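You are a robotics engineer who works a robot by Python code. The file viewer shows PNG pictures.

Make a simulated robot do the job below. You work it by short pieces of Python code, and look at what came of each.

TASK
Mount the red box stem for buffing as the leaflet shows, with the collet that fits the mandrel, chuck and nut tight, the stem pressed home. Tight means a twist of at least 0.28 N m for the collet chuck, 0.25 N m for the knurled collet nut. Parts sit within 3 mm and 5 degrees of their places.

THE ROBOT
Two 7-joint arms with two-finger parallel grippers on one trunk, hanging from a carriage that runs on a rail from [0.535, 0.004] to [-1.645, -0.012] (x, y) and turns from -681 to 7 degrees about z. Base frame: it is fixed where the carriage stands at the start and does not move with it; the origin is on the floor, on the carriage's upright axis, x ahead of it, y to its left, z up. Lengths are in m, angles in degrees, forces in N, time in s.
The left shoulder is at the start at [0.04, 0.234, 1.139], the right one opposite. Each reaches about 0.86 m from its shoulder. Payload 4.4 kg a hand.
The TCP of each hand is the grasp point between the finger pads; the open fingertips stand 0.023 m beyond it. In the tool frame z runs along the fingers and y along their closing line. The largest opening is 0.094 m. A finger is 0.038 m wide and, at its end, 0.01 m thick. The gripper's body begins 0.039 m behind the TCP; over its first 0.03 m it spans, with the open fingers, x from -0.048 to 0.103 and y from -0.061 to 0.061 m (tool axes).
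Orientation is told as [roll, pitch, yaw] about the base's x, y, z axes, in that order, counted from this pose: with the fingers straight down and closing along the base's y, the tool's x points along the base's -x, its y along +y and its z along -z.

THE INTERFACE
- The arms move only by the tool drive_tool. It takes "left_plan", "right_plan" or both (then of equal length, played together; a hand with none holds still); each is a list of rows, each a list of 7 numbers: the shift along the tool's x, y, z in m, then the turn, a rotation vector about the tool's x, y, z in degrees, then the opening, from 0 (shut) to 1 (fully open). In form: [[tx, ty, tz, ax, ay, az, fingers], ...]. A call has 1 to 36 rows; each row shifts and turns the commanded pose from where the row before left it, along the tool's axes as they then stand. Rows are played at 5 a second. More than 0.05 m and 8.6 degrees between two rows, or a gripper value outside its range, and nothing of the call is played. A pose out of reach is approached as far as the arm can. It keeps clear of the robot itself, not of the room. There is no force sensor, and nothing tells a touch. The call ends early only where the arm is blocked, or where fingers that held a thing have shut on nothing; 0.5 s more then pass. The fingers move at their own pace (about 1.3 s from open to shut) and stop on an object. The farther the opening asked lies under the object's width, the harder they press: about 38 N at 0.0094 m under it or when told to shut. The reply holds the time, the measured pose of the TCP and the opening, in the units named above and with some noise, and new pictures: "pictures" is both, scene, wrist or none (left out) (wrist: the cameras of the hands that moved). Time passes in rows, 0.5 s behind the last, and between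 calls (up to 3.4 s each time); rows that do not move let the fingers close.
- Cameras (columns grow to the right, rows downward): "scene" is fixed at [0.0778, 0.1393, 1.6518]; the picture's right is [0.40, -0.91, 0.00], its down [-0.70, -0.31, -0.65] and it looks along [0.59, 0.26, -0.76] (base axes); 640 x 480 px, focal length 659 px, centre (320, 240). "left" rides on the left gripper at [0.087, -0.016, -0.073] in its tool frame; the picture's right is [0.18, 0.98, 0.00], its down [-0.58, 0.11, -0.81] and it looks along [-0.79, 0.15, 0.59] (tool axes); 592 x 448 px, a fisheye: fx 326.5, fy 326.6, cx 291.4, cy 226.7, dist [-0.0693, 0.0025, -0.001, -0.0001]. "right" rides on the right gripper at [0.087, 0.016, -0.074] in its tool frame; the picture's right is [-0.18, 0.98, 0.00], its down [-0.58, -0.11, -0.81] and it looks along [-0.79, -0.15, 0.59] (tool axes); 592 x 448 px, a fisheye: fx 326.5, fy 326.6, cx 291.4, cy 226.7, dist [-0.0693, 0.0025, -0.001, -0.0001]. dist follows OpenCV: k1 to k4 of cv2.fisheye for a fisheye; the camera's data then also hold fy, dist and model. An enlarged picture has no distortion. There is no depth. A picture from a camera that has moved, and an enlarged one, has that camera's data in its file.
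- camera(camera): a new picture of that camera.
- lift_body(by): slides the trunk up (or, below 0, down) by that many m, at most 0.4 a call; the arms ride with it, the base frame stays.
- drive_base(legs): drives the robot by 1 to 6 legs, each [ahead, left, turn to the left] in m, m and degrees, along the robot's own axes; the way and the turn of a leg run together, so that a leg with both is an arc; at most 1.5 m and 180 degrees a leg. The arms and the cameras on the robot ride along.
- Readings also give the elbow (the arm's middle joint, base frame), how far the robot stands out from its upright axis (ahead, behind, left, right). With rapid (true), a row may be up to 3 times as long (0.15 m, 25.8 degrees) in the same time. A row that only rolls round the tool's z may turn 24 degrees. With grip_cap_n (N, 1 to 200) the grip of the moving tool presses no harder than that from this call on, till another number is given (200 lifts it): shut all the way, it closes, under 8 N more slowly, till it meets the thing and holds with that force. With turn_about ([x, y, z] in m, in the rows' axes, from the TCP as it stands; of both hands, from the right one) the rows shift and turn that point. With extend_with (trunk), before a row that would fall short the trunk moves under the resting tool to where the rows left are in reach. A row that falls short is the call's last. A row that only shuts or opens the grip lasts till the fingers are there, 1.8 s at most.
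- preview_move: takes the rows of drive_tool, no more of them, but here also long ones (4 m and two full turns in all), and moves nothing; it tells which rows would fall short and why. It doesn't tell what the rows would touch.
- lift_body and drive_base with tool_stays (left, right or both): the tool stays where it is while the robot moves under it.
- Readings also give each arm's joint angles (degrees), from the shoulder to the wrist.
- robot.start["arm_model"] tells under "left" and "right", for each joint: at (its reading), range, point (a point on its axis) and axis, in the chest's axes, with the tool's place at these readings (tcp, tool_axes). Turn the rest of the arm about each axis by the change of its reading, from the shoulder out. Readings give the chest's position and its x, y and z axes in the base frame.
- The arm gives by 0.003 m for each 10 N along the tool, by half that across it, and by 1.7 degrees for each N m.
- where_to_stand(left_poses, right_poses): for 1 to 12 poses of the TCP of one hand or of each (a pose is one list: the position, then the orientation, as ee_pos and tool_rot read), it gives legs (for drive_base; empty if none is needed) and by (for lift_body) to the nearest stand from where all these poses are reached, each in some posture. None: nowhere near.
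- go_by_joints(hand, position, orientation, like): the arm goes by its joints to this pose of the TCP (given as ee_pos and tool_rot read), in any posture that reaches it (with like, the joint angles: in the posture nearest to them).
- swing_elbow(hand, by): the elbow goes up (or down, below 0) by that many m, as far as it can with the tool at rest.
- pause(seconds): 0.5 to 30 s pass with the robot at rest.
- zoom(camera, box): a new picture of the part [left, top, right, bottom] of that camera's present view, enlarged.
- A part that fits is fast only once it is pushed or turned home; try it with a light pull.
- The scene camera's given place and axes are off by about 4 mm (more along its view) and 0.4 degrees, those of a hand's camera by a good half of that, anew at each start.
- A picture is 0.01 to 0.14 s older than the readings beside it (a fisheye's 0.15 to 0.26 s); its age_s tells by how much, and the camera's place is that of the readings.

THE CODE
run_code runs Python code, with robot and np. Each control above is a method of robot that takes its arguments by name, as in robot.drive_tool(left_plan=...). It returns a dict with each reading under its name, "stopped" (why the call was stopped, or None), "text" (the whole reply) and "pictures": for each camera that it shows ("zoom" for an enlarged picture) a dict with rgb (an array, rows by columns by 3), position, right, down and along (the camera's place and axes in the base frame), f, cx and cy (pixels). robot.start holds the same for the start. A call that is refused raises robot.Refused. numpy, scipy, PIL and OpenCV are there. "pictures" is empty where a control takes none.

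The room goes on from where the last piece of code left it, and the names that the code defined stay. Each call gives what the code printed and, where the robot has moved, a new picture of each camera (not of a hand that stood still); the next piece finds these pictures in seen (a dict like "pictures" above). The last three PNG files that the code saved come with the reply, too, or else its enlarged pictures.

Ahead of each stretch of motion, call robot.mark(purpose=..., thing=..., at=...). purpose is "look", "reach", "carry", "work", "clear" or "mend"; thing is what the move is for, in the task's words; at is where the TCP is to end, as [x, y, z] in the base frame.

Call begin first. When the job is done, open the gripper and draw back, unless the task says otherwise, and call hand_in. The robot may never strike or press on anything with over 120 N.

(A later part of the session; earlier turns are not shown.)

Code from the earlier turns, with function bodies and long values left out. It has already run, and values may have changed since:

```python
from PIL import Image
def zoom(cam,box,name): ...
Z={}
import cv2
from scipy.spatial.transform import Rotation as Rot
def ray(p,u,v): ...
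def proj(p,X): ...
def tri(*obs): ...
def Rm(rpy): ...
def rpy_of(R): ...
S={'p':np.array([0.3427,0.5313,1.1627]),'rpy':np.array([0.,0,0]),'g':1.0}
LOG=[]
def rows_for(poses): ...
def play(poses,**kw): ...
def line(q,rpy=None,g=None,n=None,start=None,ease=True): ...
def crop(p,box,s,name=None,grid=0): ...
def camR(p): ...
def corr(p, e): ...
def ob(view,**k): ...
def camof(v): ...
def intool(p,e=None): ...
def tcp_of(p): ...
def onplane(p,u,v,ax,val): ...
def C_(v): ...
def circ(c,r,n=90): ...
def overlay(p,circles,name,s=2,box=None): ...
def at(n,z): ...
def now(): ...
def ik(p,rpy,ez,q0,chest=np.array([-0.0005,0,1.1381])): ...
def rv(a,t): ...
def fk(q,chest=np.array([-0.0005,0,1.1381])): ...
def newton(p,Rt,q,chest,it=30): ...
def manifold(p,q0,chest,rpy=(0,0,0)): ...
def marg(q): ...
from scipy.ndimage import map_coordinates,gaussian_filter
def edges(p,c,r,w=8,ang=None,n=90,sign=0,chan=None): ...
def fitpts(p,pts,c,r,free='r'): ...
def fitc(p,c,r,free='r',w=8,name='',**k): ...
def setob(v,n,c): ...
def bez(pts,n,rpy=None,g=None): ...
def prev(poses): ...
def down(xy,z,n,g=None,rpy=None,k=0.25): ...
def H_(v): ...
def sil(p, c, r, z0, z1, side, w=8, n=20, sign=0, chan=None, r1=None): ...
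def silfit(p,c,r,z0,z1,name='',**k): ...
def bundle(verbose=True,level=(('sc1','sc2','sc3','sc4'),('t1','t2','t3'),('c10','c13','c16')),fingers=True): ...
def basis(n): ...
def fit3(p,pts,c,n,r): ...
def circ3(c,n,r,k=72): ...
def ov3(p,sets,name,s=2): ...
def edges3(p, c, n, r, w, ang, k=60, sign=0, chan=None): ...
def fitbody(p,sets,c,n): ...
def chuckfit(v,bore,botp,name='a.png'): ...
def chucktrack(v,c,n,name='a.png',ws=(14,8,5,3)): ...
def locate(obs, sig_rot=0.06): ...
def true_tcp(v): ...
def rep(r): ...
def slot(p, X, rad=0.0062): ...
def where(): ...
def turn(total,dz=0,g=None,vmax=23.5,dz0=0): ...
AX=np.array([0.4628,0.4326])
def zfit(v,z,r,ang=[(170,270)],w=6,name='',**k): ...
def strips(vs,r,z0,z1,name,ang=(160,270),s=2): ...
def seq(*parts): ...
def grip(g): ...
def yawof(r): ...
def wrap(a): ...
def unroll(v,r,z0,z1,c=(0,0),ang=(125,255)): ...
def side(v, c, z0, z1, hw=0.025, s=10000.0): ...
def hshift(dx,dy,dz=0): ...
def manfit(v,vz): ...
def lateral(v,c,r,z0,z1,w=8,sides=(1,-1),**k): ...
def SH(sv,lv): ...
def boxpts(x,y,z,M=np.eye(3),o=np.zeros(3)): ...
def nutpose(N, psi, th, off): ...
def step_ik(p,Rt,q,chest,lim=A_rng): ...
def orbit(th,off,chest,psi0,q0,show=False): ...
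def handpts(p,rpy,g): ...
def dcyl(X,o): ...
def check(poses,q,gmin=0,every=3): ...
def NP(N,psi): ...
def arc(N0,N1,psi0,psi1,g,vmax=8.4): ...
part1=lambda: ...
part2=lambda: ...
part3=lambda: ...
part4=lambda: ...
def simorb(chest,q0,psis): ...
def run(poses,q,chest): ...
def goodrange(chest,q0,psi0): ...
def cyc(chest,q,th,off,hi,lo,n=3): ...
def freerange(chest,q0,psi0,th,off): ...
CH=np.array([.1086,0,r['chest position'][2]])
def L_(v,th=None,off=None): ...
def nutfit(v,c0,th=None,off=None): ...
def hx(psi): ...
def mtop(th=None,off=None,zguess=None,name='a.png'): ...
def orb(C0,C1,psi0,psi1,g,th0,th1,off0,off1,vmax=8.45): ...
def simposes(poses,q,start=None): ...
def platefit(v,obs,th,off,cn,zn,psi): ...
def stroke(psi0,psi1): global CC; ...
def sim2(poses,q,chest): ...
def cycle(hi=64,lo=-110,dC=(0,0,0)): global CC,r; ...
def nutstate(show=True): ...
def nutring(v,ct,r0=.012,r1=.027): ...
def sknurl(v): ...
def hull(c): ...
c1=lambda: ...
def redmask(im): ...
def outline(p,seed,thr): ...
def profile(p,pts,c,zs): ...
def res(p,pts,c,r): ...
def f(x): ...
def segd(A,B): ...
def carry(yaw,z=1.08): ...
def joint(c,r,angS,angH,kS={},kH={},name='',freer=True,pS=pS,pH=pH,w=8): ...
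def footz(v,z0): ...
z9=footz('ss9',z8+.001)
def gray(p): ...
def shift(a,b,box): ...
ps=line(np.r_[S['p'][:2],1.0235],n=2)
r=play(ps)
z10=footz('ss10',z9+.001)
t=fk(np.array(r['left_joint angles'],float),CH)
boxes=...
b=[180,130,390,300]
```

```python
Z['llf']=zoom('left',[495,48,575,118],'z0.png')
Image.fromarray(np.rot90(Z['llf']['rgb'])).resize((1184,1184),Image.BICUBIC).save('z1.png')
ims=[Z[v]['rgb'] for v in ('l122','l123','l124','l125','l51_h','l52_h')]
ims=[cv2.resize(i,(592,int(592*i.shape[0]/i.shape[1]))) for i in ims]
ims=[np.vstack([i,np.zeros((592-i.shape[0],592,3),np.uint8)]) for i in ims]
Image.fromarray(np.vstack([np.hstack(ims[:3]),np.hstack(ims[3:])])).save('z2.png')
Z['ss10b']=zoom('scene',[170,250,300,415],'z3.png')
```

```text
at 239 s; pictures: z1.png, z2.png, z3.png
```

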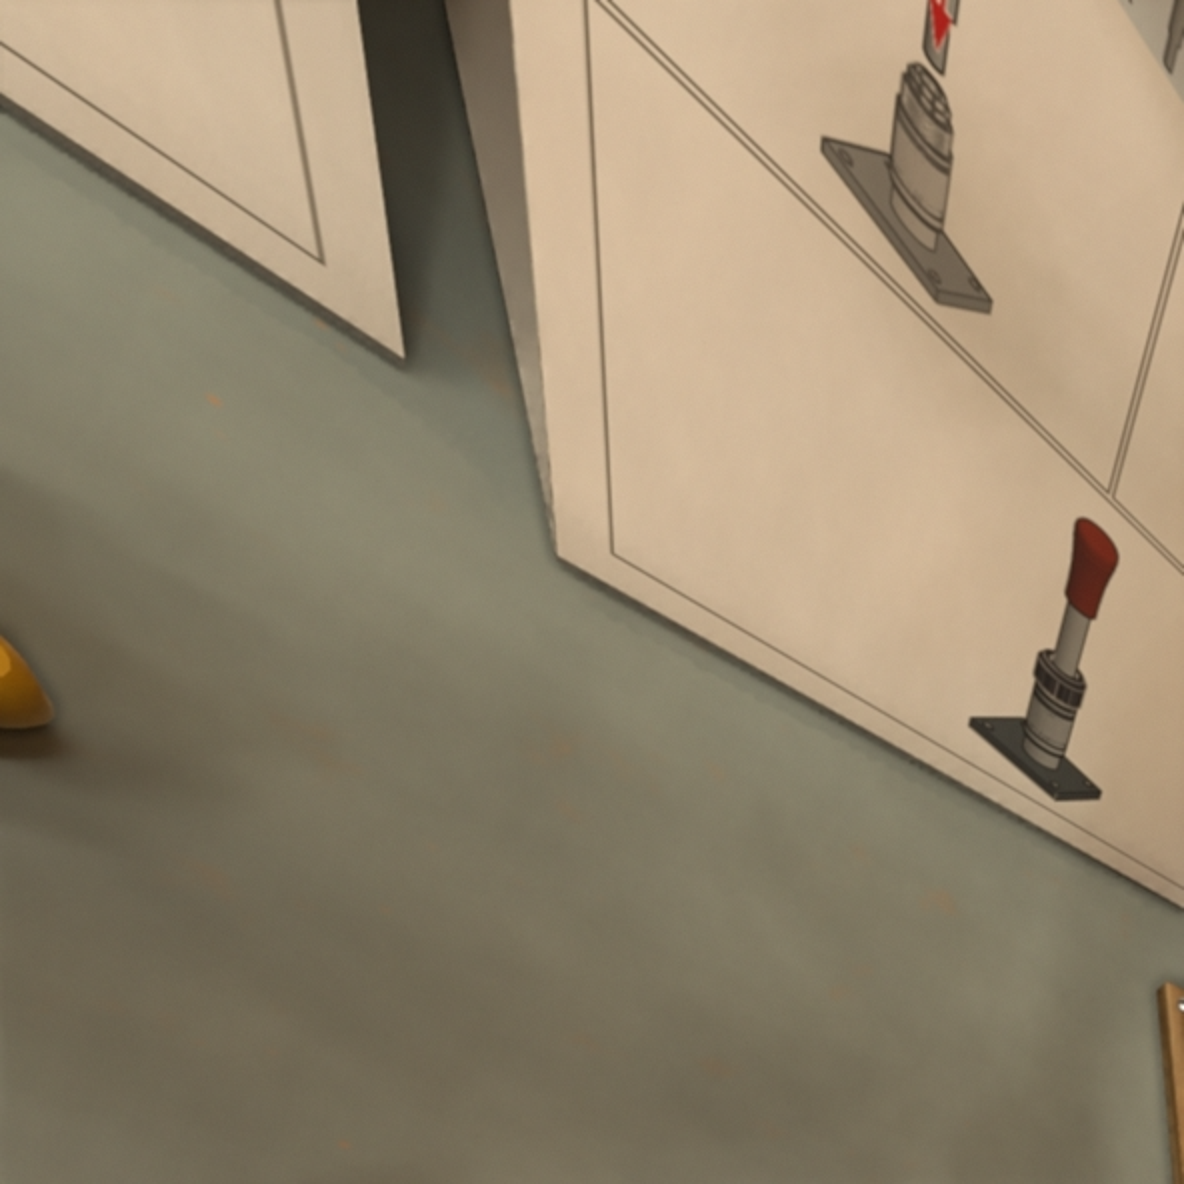

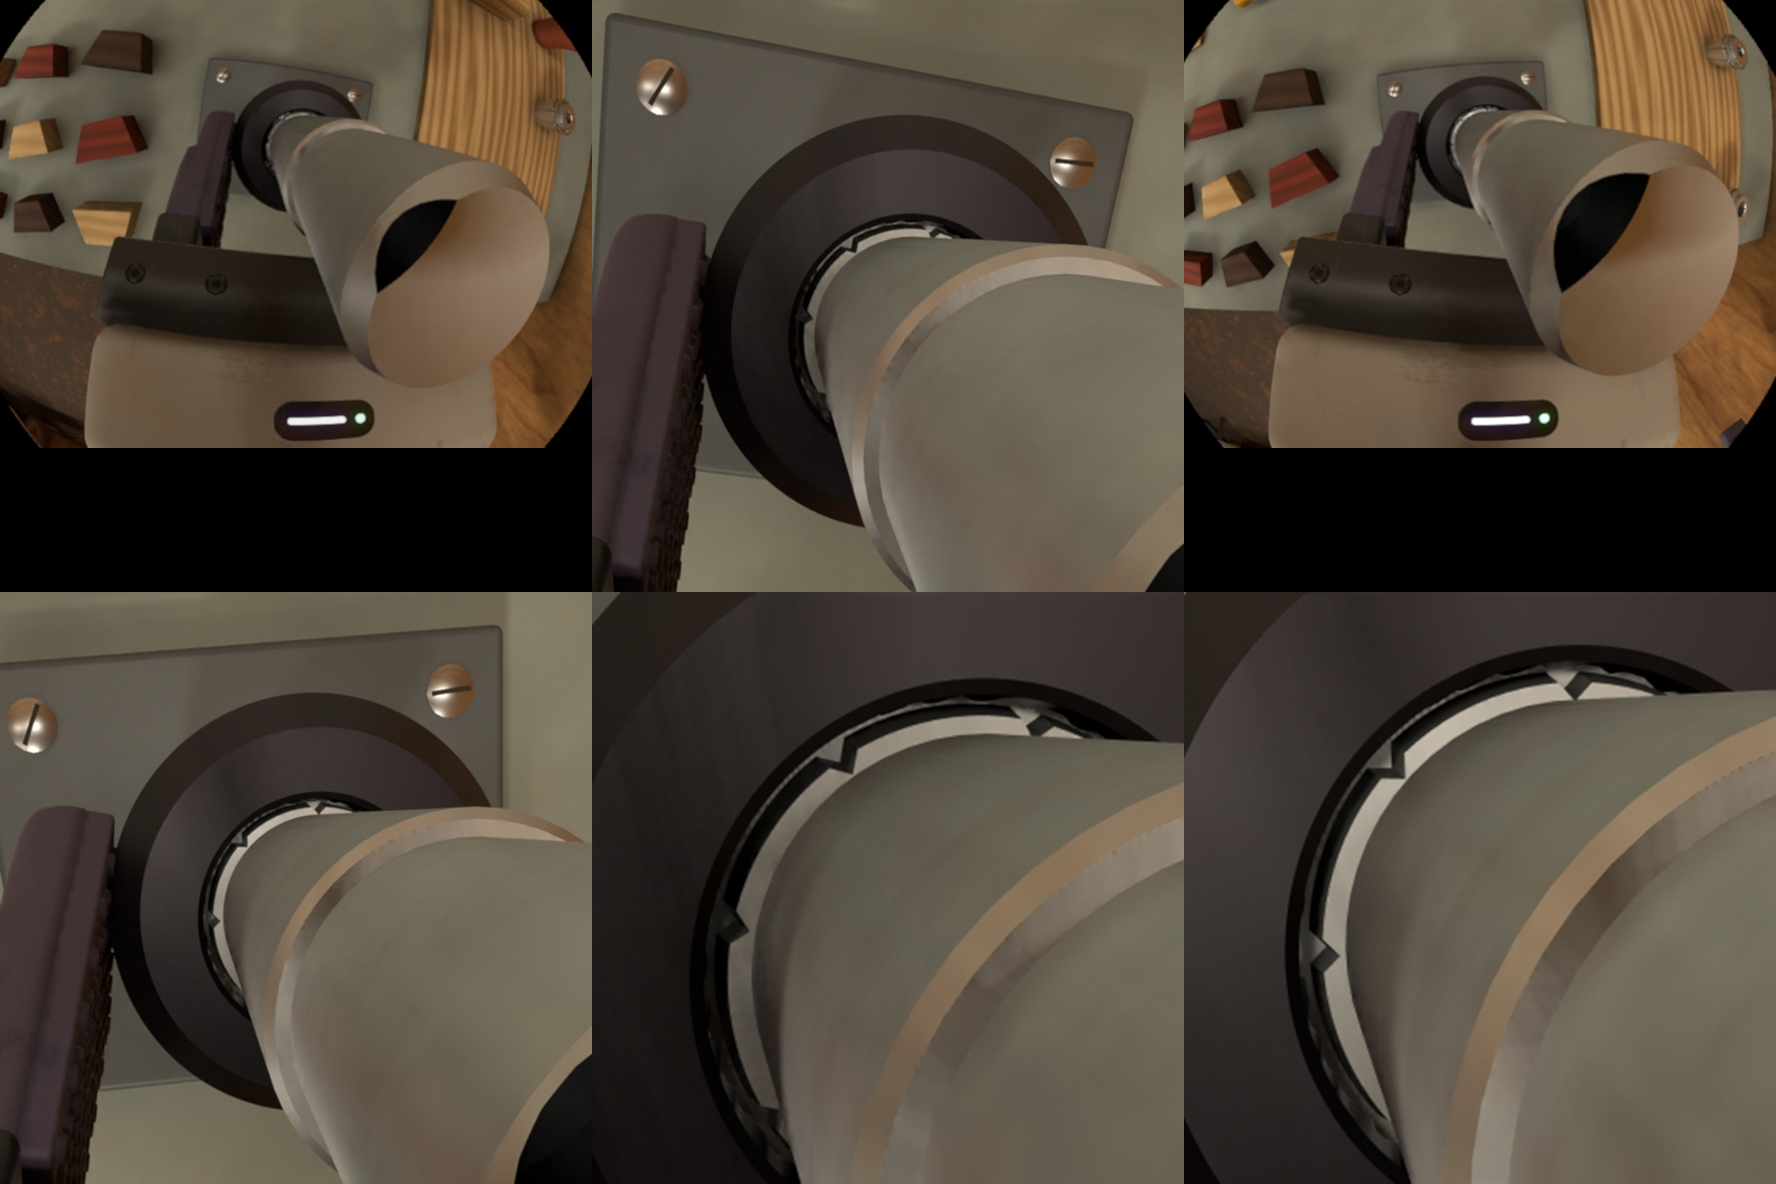

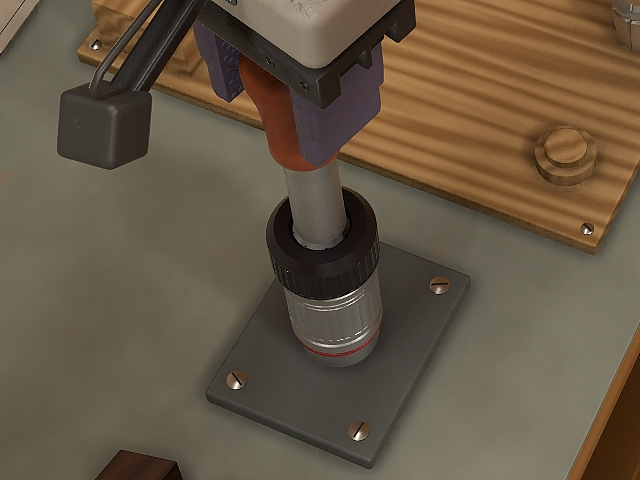

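```python
def radial(v,z,rs,angs,c=None):
    p=C_(v);c=np.array(AX) if c is None else c;im=p['rgb'].astype(float).mean(2);out=[]
    for zz in z:
        a=np.radians(np.linspace(*angs,30));uv=proj(p,np.c_[c[0]+rs*np.cos(a),c[1]+rs*np.sin(a),zz+0*a]);out.append(map_coordinates(im,[uv[:,1],uv[:,0]],order=1).mean())
    return np.array(out)
zs=np.arange(.898,.913,.0001)
for v in ('ss1','ss7','ss8','ss9','ss10'):
    pr=radial(v,zs,.0116,(195,222));g=np.gradient(gaussian_filter(pr,2));i=g.argmax();j=i+g[i:].argmin()
    print(v,'collet rim',zs[i].round(4),'mandrel edge',zs[j].round(4),((zs[j]-zs[i])*1000).round(1))
for v,u in (('ls7z',289),('ls8z',281),('ls9z',280.5),('ls10z',282)):
    im=gaussian_filter(Z[v]['rgb'].astype(float).mean(2),.7);o=[]
    for du in (-16,-12,12,16):
        ys=np.arange(155,200,.05);pr=map_coordinates(im,[ys,ys*0+u+du],order=3);g=np.gradient(pr);i=g.argmax();j=i+g[i:].argmin();o.append(ys[j]-ys[i])
    p=C_(v);X=np.array([[AX[0]-.0116,AX[1],.905]]);k=(proj(p,X+[0,0,.001])-proj(p,X))[0,1]
    print(v,np.round(o,2),'mm',(np.mean(o)/k).round(2))
```

```text
ss1 collet rim 0.9038 mandrel edge 0.906 2.2
ss7 collet rim 0.9037 mandrel edge 0.9054 1.7
ss8 collet rim 0.9037 mandrel edge 0.9055 1.8
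ss9 collet rim 0.9037 mandrel edge 0.9056 1.9
ss10 collet rim 0.9037 mandrel edge 0.9086 4.9
ls7z [7.65 7.55 7.15 7.2 ] mm 2.71
ls8z [7.9  7.85 7.5  7.4 ] mm 2.78
ls9z [8.35 8.35 8.75 9.05] mm 3.22
ls10z [14.6  14.75 15.2  15.45] mm 5.71
at 239 s; pictures: none, as the robot has not moved
```

```python
ps=line(np.r_[S['p'][:2],1.011],n=5)
robot.mark(purpose='mend',thing='red box stem and mandrel',at=[AX[0],AX[1],1.021])
r=play(ps)
Z['ls11z']=zoom('left',[230,20,360,150],'z1.png')
Z['ss11']=zoom('scene',[170,250,280,350],'z2.png')
now()
z11=footz('ss11',.969);print('foot',z11)
t=fk(np.array(r['left_joint angles'],float),CH);print(t[0].round(4),r['chest position'])
for v in ('ss7','ss11'):
    pr=radial(v,zs,.0116,(195,222));g=np.gradient(gaussian_filter(pr,2));i=g.argmax();j=i+g[i:].argmin()
    print(v,'collet rim',zs[i].round(4),'mandrel edge',zs[j].round(4),((zs[j]-zs[i])*1000).round(1))
```

```text
t 239.9 pos [0.4612, 0.4323, 1.0207] rot [0.4, 0.0, -14.9] w 0.04 | d mm [2.6 0.4 9.7] dyaw 0.1 chest [-0.0004, -0.001] 0.0012 J [1.5, 108.7, 11.1, 122.1, 112.2, -90.5, 18.6] stop None
tcp from cam [0.4617 0.4319 1.0209] [ 3.500e-01 -1.000e-02 -1.511e+01] d mm [ 3.1 -0.   9.9]
foot ss11 z 0.96855 med 0.0 30
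foot 0.967548090368989
[0.4626 0.4312 1.0189] [0.1092, 0.002, 1.0418]
ss7 collet rim 0.9037 mandrel edge 0.9054 1.7
ss11 collet rim 0.9037 mandrel edge 0.9051 1.4
at 240 s; pictures: scene, left, z1.png, z2.png
```

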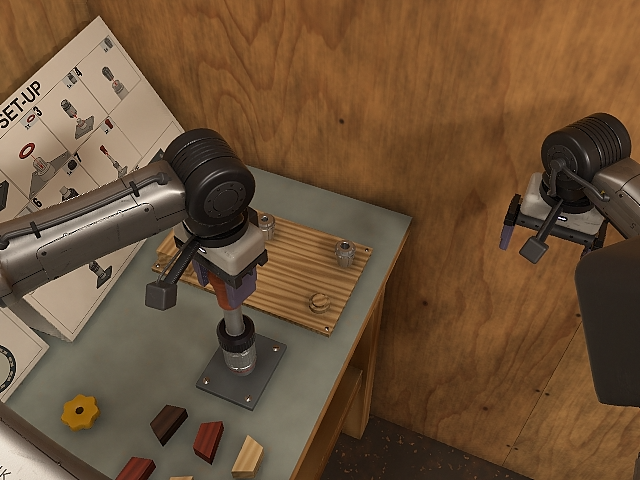

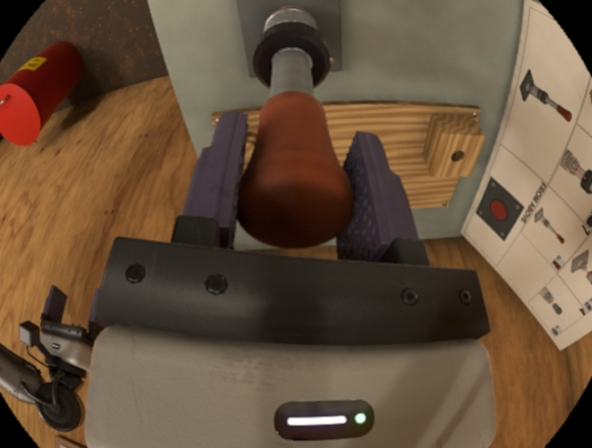

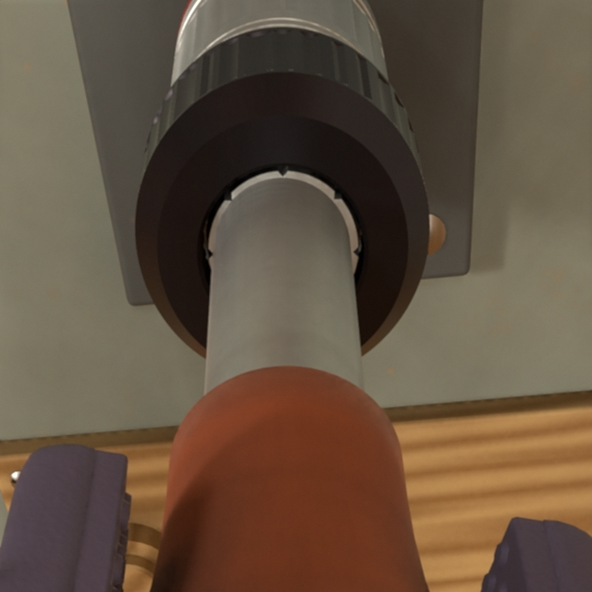

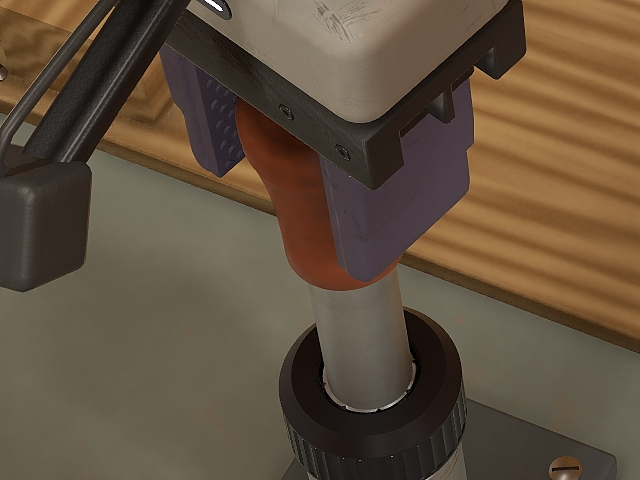

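```python
def out():
    p0=S['p'].copy()
    return bez([p0+[0,0,.07],p0+[0,0,.11],p0+[.0,-.05,.135]],10,g=.8)
ps=seq(lambda:line(np.r_[S['p'][:2],1.016],n=2),lambda:grip(.8),out)
prev(ps);check(ps,r['left_joint angles'],every=3)
robot.mark(purpose='clear',thing='red box stem',at=[float(x) for x in ps[-1][0]])
r=play(ps)
Z['ss12']=zoom('scene',[160,240,300,415],'z1.png')
Z['ss12b']=zoom('scene',[170,250,280,350],'z2.png')
Z['ls12']=zoom('left',[250,0,420,150],'z3.png')
print('foot',footz('ss12b',.969))
for v in ('ss7','ss12b'):
    pr=radial(v,zs,.0116,(195,222));g=np.gradient(gaussian_filter(pr,2));i=g.argmax();j=i+g[i:].argmin()
    print(v,'collet rim',zs[i].round(4),'mandrel edge',zs[j].round(4),((zs[j]-zs[i])*1000).round(1))
lateral('ss12b',AX,.0115,.935,.955,w=6);lateral('ss12b',AX,.0155,.97,.978,w=6,chan=[1,-1.6,0]);lateral('ss12b',AX,.021,1.022,1.027,w=6,chan=[1,-1.6,0])
```

```text
0 True [0.459 0.432 1.013] [  0.   0. -15.] [  3. 107.  10. 123. 111. -91.  19.] body 51 mandrel fing 0 mandrel fore 127 wrist 122 zmin 0.9904
3 True [0.459 0.432 1.021] [  0.   0. -15.] [  3. 108.  10. 123. 112. -91.  19.] body 58 mandrel fing 24 mandrel fore 134 wrist 130 zmin 0.9978
6 True [0.459 0.43  1.078] [  0.   0. -15.] [  4. 113.  15. 118. 119. -95.  17.] body 115 mandrel fing 57 mandrel fore 189 wrist 187 zmin 1.0551
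9 True [0.459 0.407 1.133] [  0.   0. -15.] [  2. 120.  21. 114. 127. -96.  16.] body 170 mandrel fing 108 mandrel fore 241 wrist 243 zmin 1.1102
12 True [0.459 0.382 1.151] [  0.   0. -15.] [  0. 124.  24. 114. 131. -95.  18.] body 187 mandrel fing 125 mandrel fore 259 wrist 261 zmin 1.1277
t 243.6 pos [0.4637, 0.3848, 1.1534] rot [0.1, 0.4, -15.0] w 0.0747 | d mm [5.1 2.9 2.4] dyaw 0.0 chest [0.0, 0.0] 0.0011 J [-0.3, 125.0, 24.2, 112.4, 131.2, -95.5, 17.0] stop None
foot ss12b z 0.96849 med 0.063 30
foot 0.9674909187237735
ss7 collet rim 0.9037 mandrel edge 0.9054 1.7
ss12b collet rim 0.9038 mandrel edge 0.9051 1.3
ss12b 0.935 0.955 edges mm [[-11.7, 0.0], [11.63, 0.07]] centre -0.03 dia 23.33
ss12b 0.97 0.978 edges mm [[-15.69, 0.0], [15.76, 0.0]] centre 0.03 dia 31.45
ss12b 1.022 1.027 edges mm [[-20.95, 0.0], [21.13, 0.0]] centre 0.09 dia 42.07
at 244 s; pictures: scene, left, z1.png, z2.png, z3.png
```

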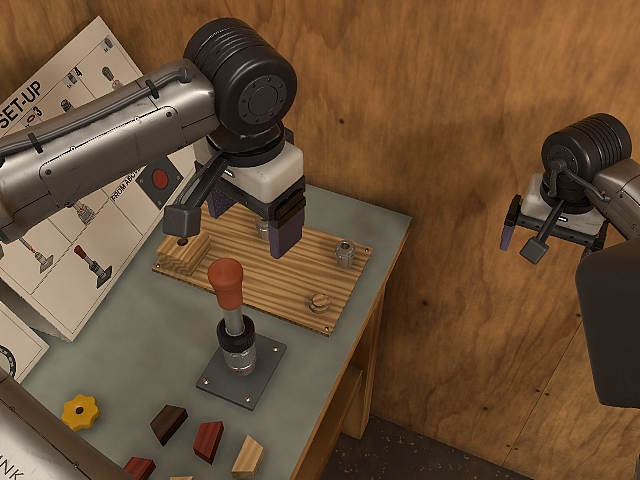

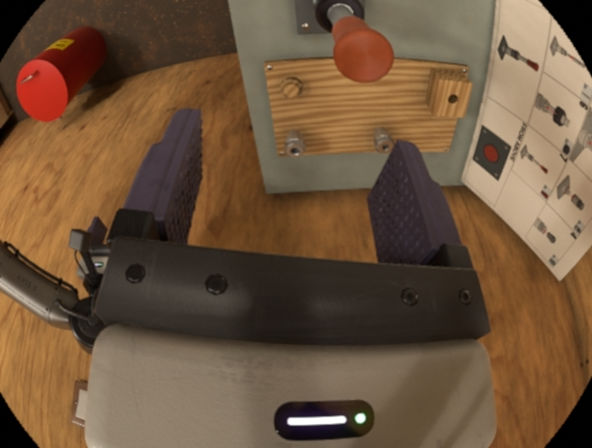

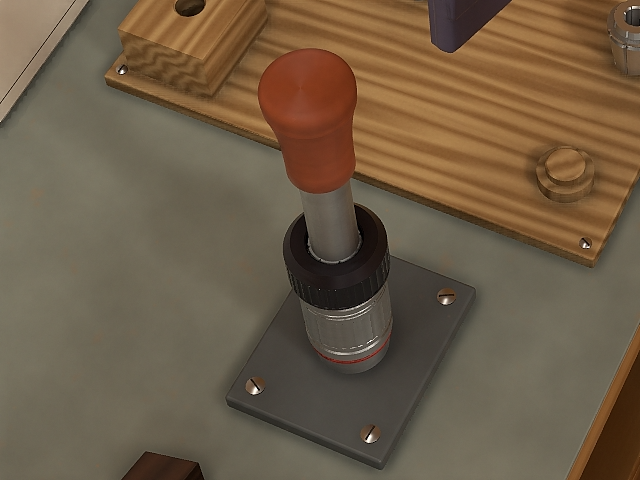

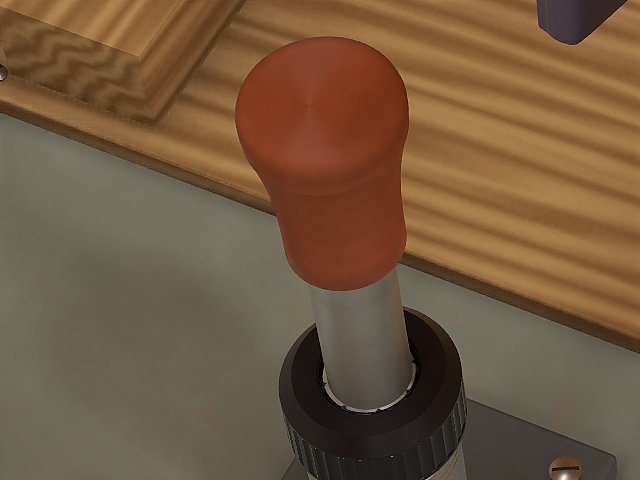

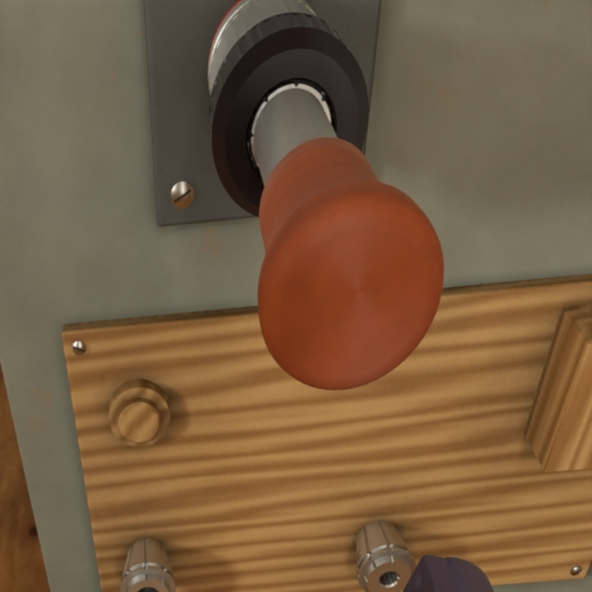

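```python
Z['slf']=zoom('scene',[45,232,135,300],'z0.png')
Z['slfw']=zoom('scene',[0,190,200,345],'z0.png')
pw=C_('slfw');pl=C_('slf')
Image.fromarray(crop(pw['rgb'],[0,0,640,480],2)).save('z1.png')
Image.fromarray(crop(pl['rgb'],[180,70,500,420],4)).save('z2.png')
a=robot.start['pictures']['scene']['rgb'];b=robot.camera(camera='scene')['pictures']['scene']['rgb']
Image.fromarray(np.hstack([a,b])).save('z3.png')
```

```text
at 244 s; pictures: z1.png, z2.png, z3.png
```

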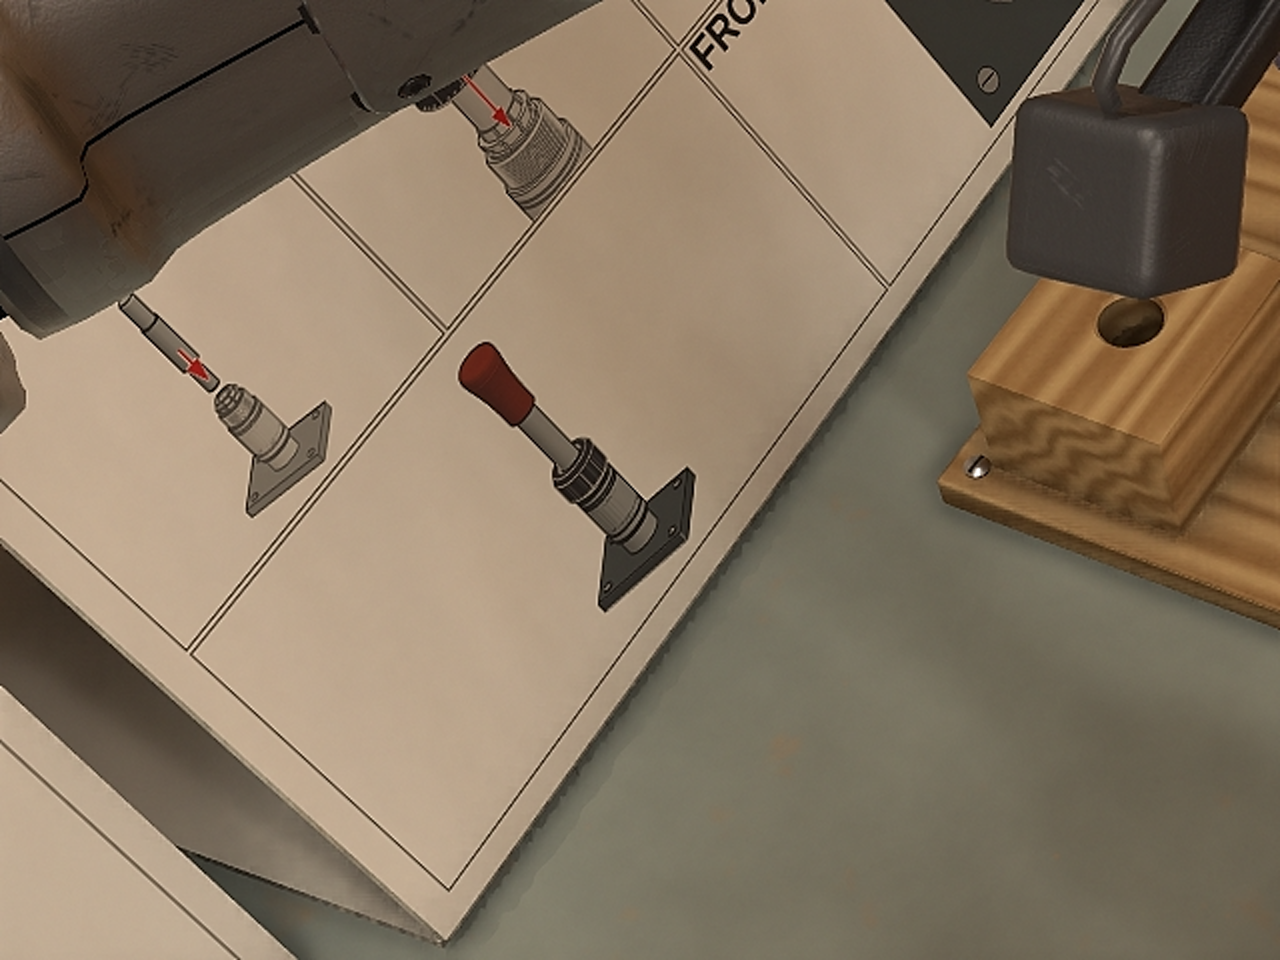

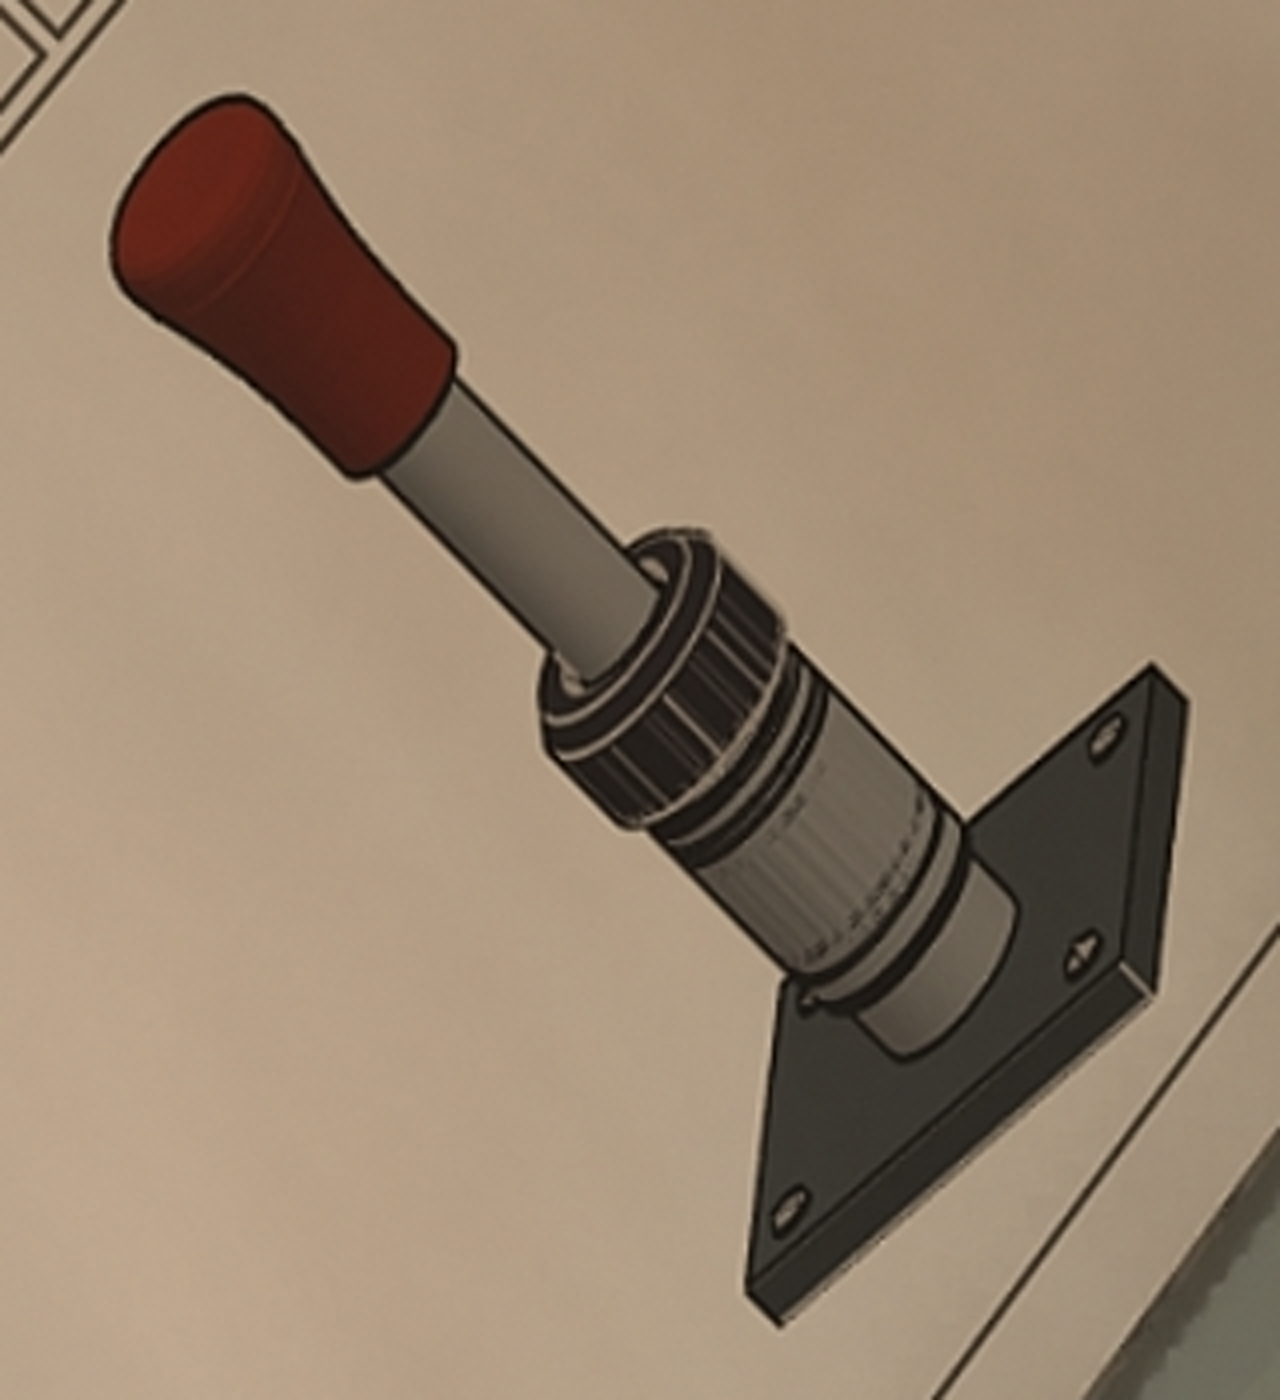

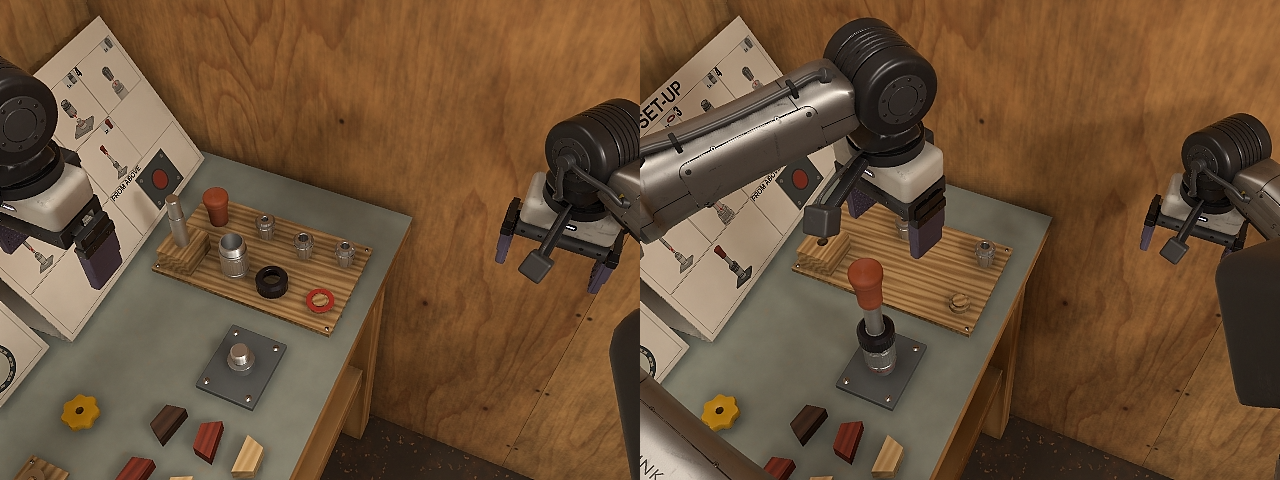

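```python
cw=(np.array([(192,655),(681,56),(886,287),(450,889)],float)+.5)/2-.5
D=np.array([ray(pw,*u)[1] for u in cw]);lam=np.linalg.solve(np.c_[D[1],-D[2],D[3]],D[0]);Q=D*np.r_[1,lam][:,None]
Wd=np.linalg.norm(Q[1]-Q[0]);Hd=np.linalg.norm(Q[3]-Q[0]);k=1500/Hd
uv=proj(pl,Q+pw['position']).astype(np.float32)
x0=Wd*k/2-400
Hm=cv2.getPerspectiveTransform(uv,np.float32([[-x0,0],[Wd*k-x0,0],[Wd*k-x0,1500],[-x0,1500]]))
rect=cv2.warpPerspective(pl['rgb'],Hm,(800,1500),flags=cv2.INTER_CUBIC)
for y in range(0,1500,50):
    cv2.line(rect,(0,y),(25,y),(0,0,255),1);cv2.putText(rect,str(y),(28,y+5),0,.5,(0,0,255),1)
Image.fromarray(rect).save('z1.png')
Z['ss13']=zoom('scene',[185,305,291,385],'z0.png');p=C_('ss13')
zfit('ss13',.908,.0215,ang=[(170,265)],w=5,name='nut top outer')
im=crop(p['rgb'],[150,0,500,480],3).copy()
a=np.radians(217.4)
for rr_,zr,da,col in ((.025,np.arange(.876,.9101,.002),-.15,(0,255,255)),(.023,np.arange(.81,.8861,.002),.15,(255,255,0))):
    for z in zr:
        u=(proj(p,np.array([[AX[0]+rr_*np.cos(a+da),AX[1]+rr_*np.sin(a+da),z]]))[0]-[150,0]+.5)*3
        cv2.circle(im,(int(u[0]),int(u[1])),2,col,-1)
        if round(z*1000)%10==0: cv2.putText(im,'%d'%round(z*1000),(int(u[0])+(6 if da>0 else -40),int(u[1])+4),0,.5,col,1)
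Image.fromarray(im).save('z2.png')
```

```text
nut top outer ss13 z 0.90788 med 0.058 31
at 244 s; pictures: z1.png, z0.png, z2.png
```

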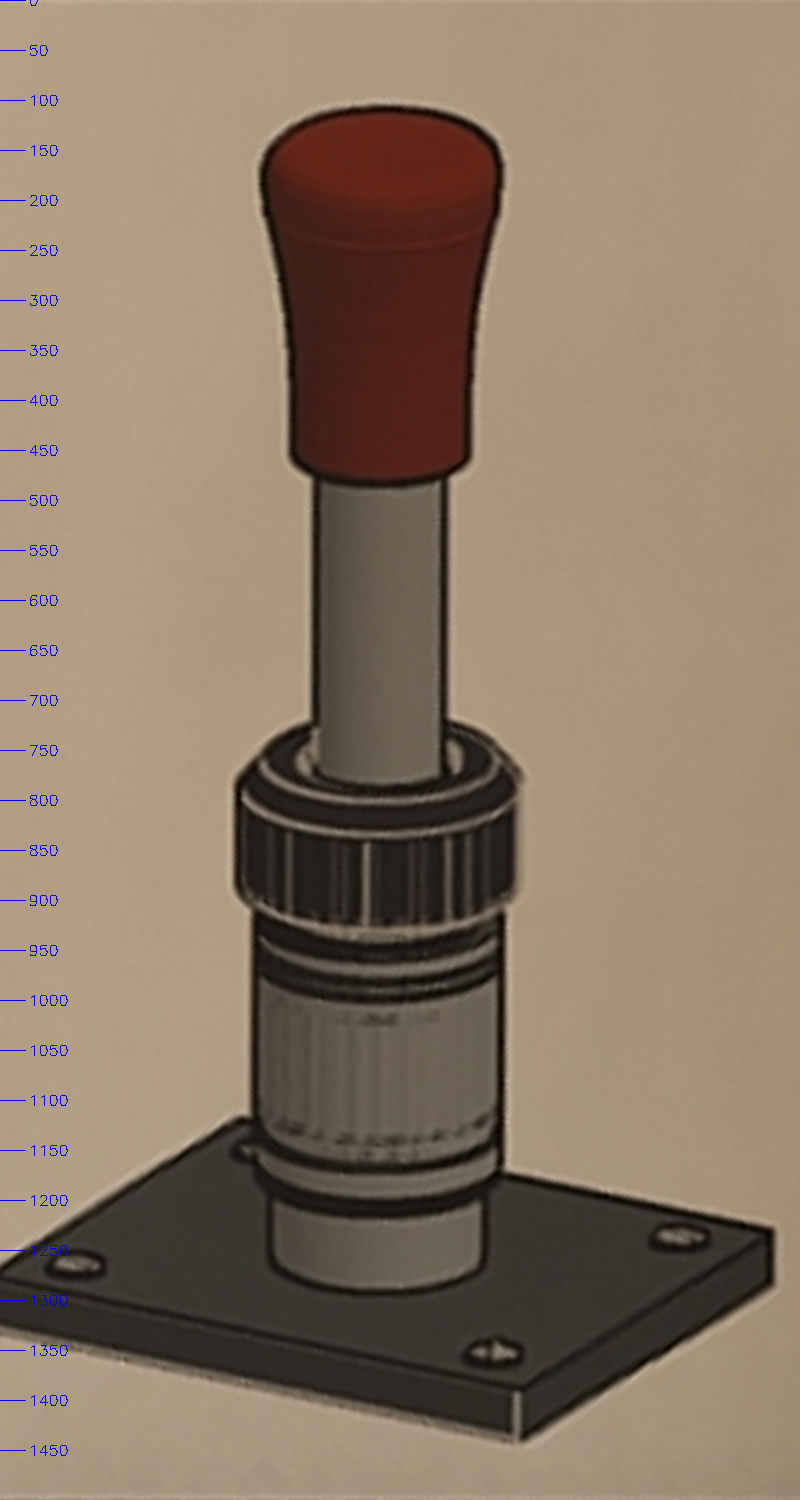

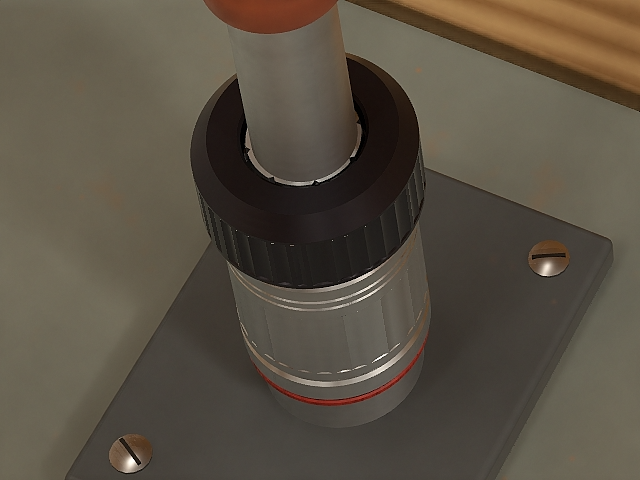

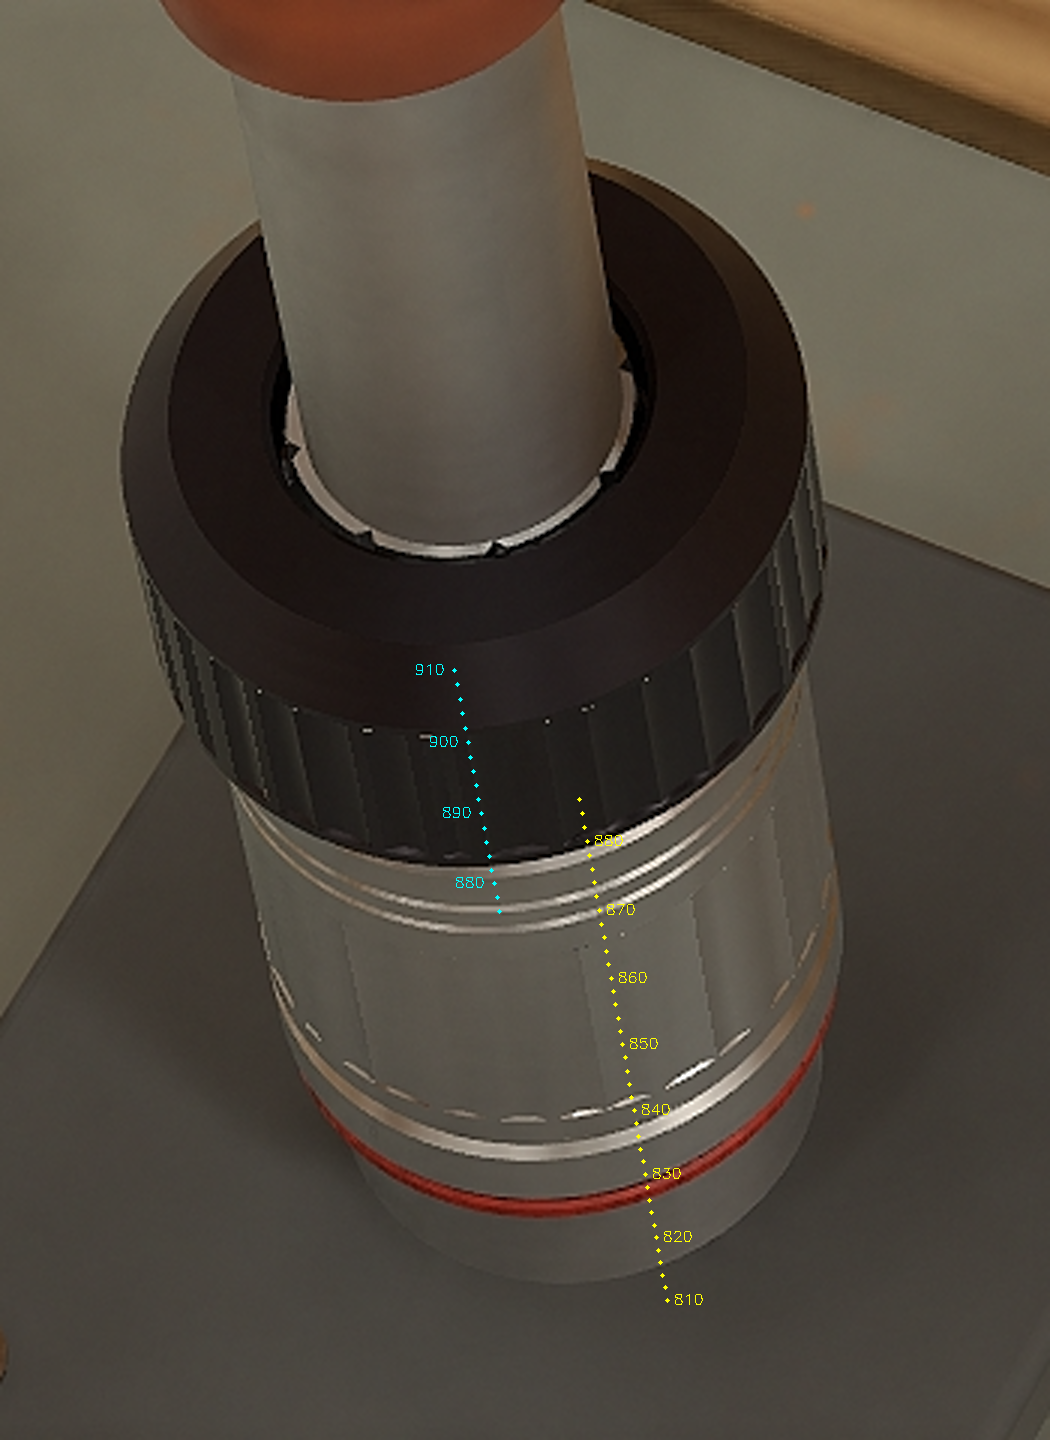

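Request:
hand_in()

```text
Handed in.
```

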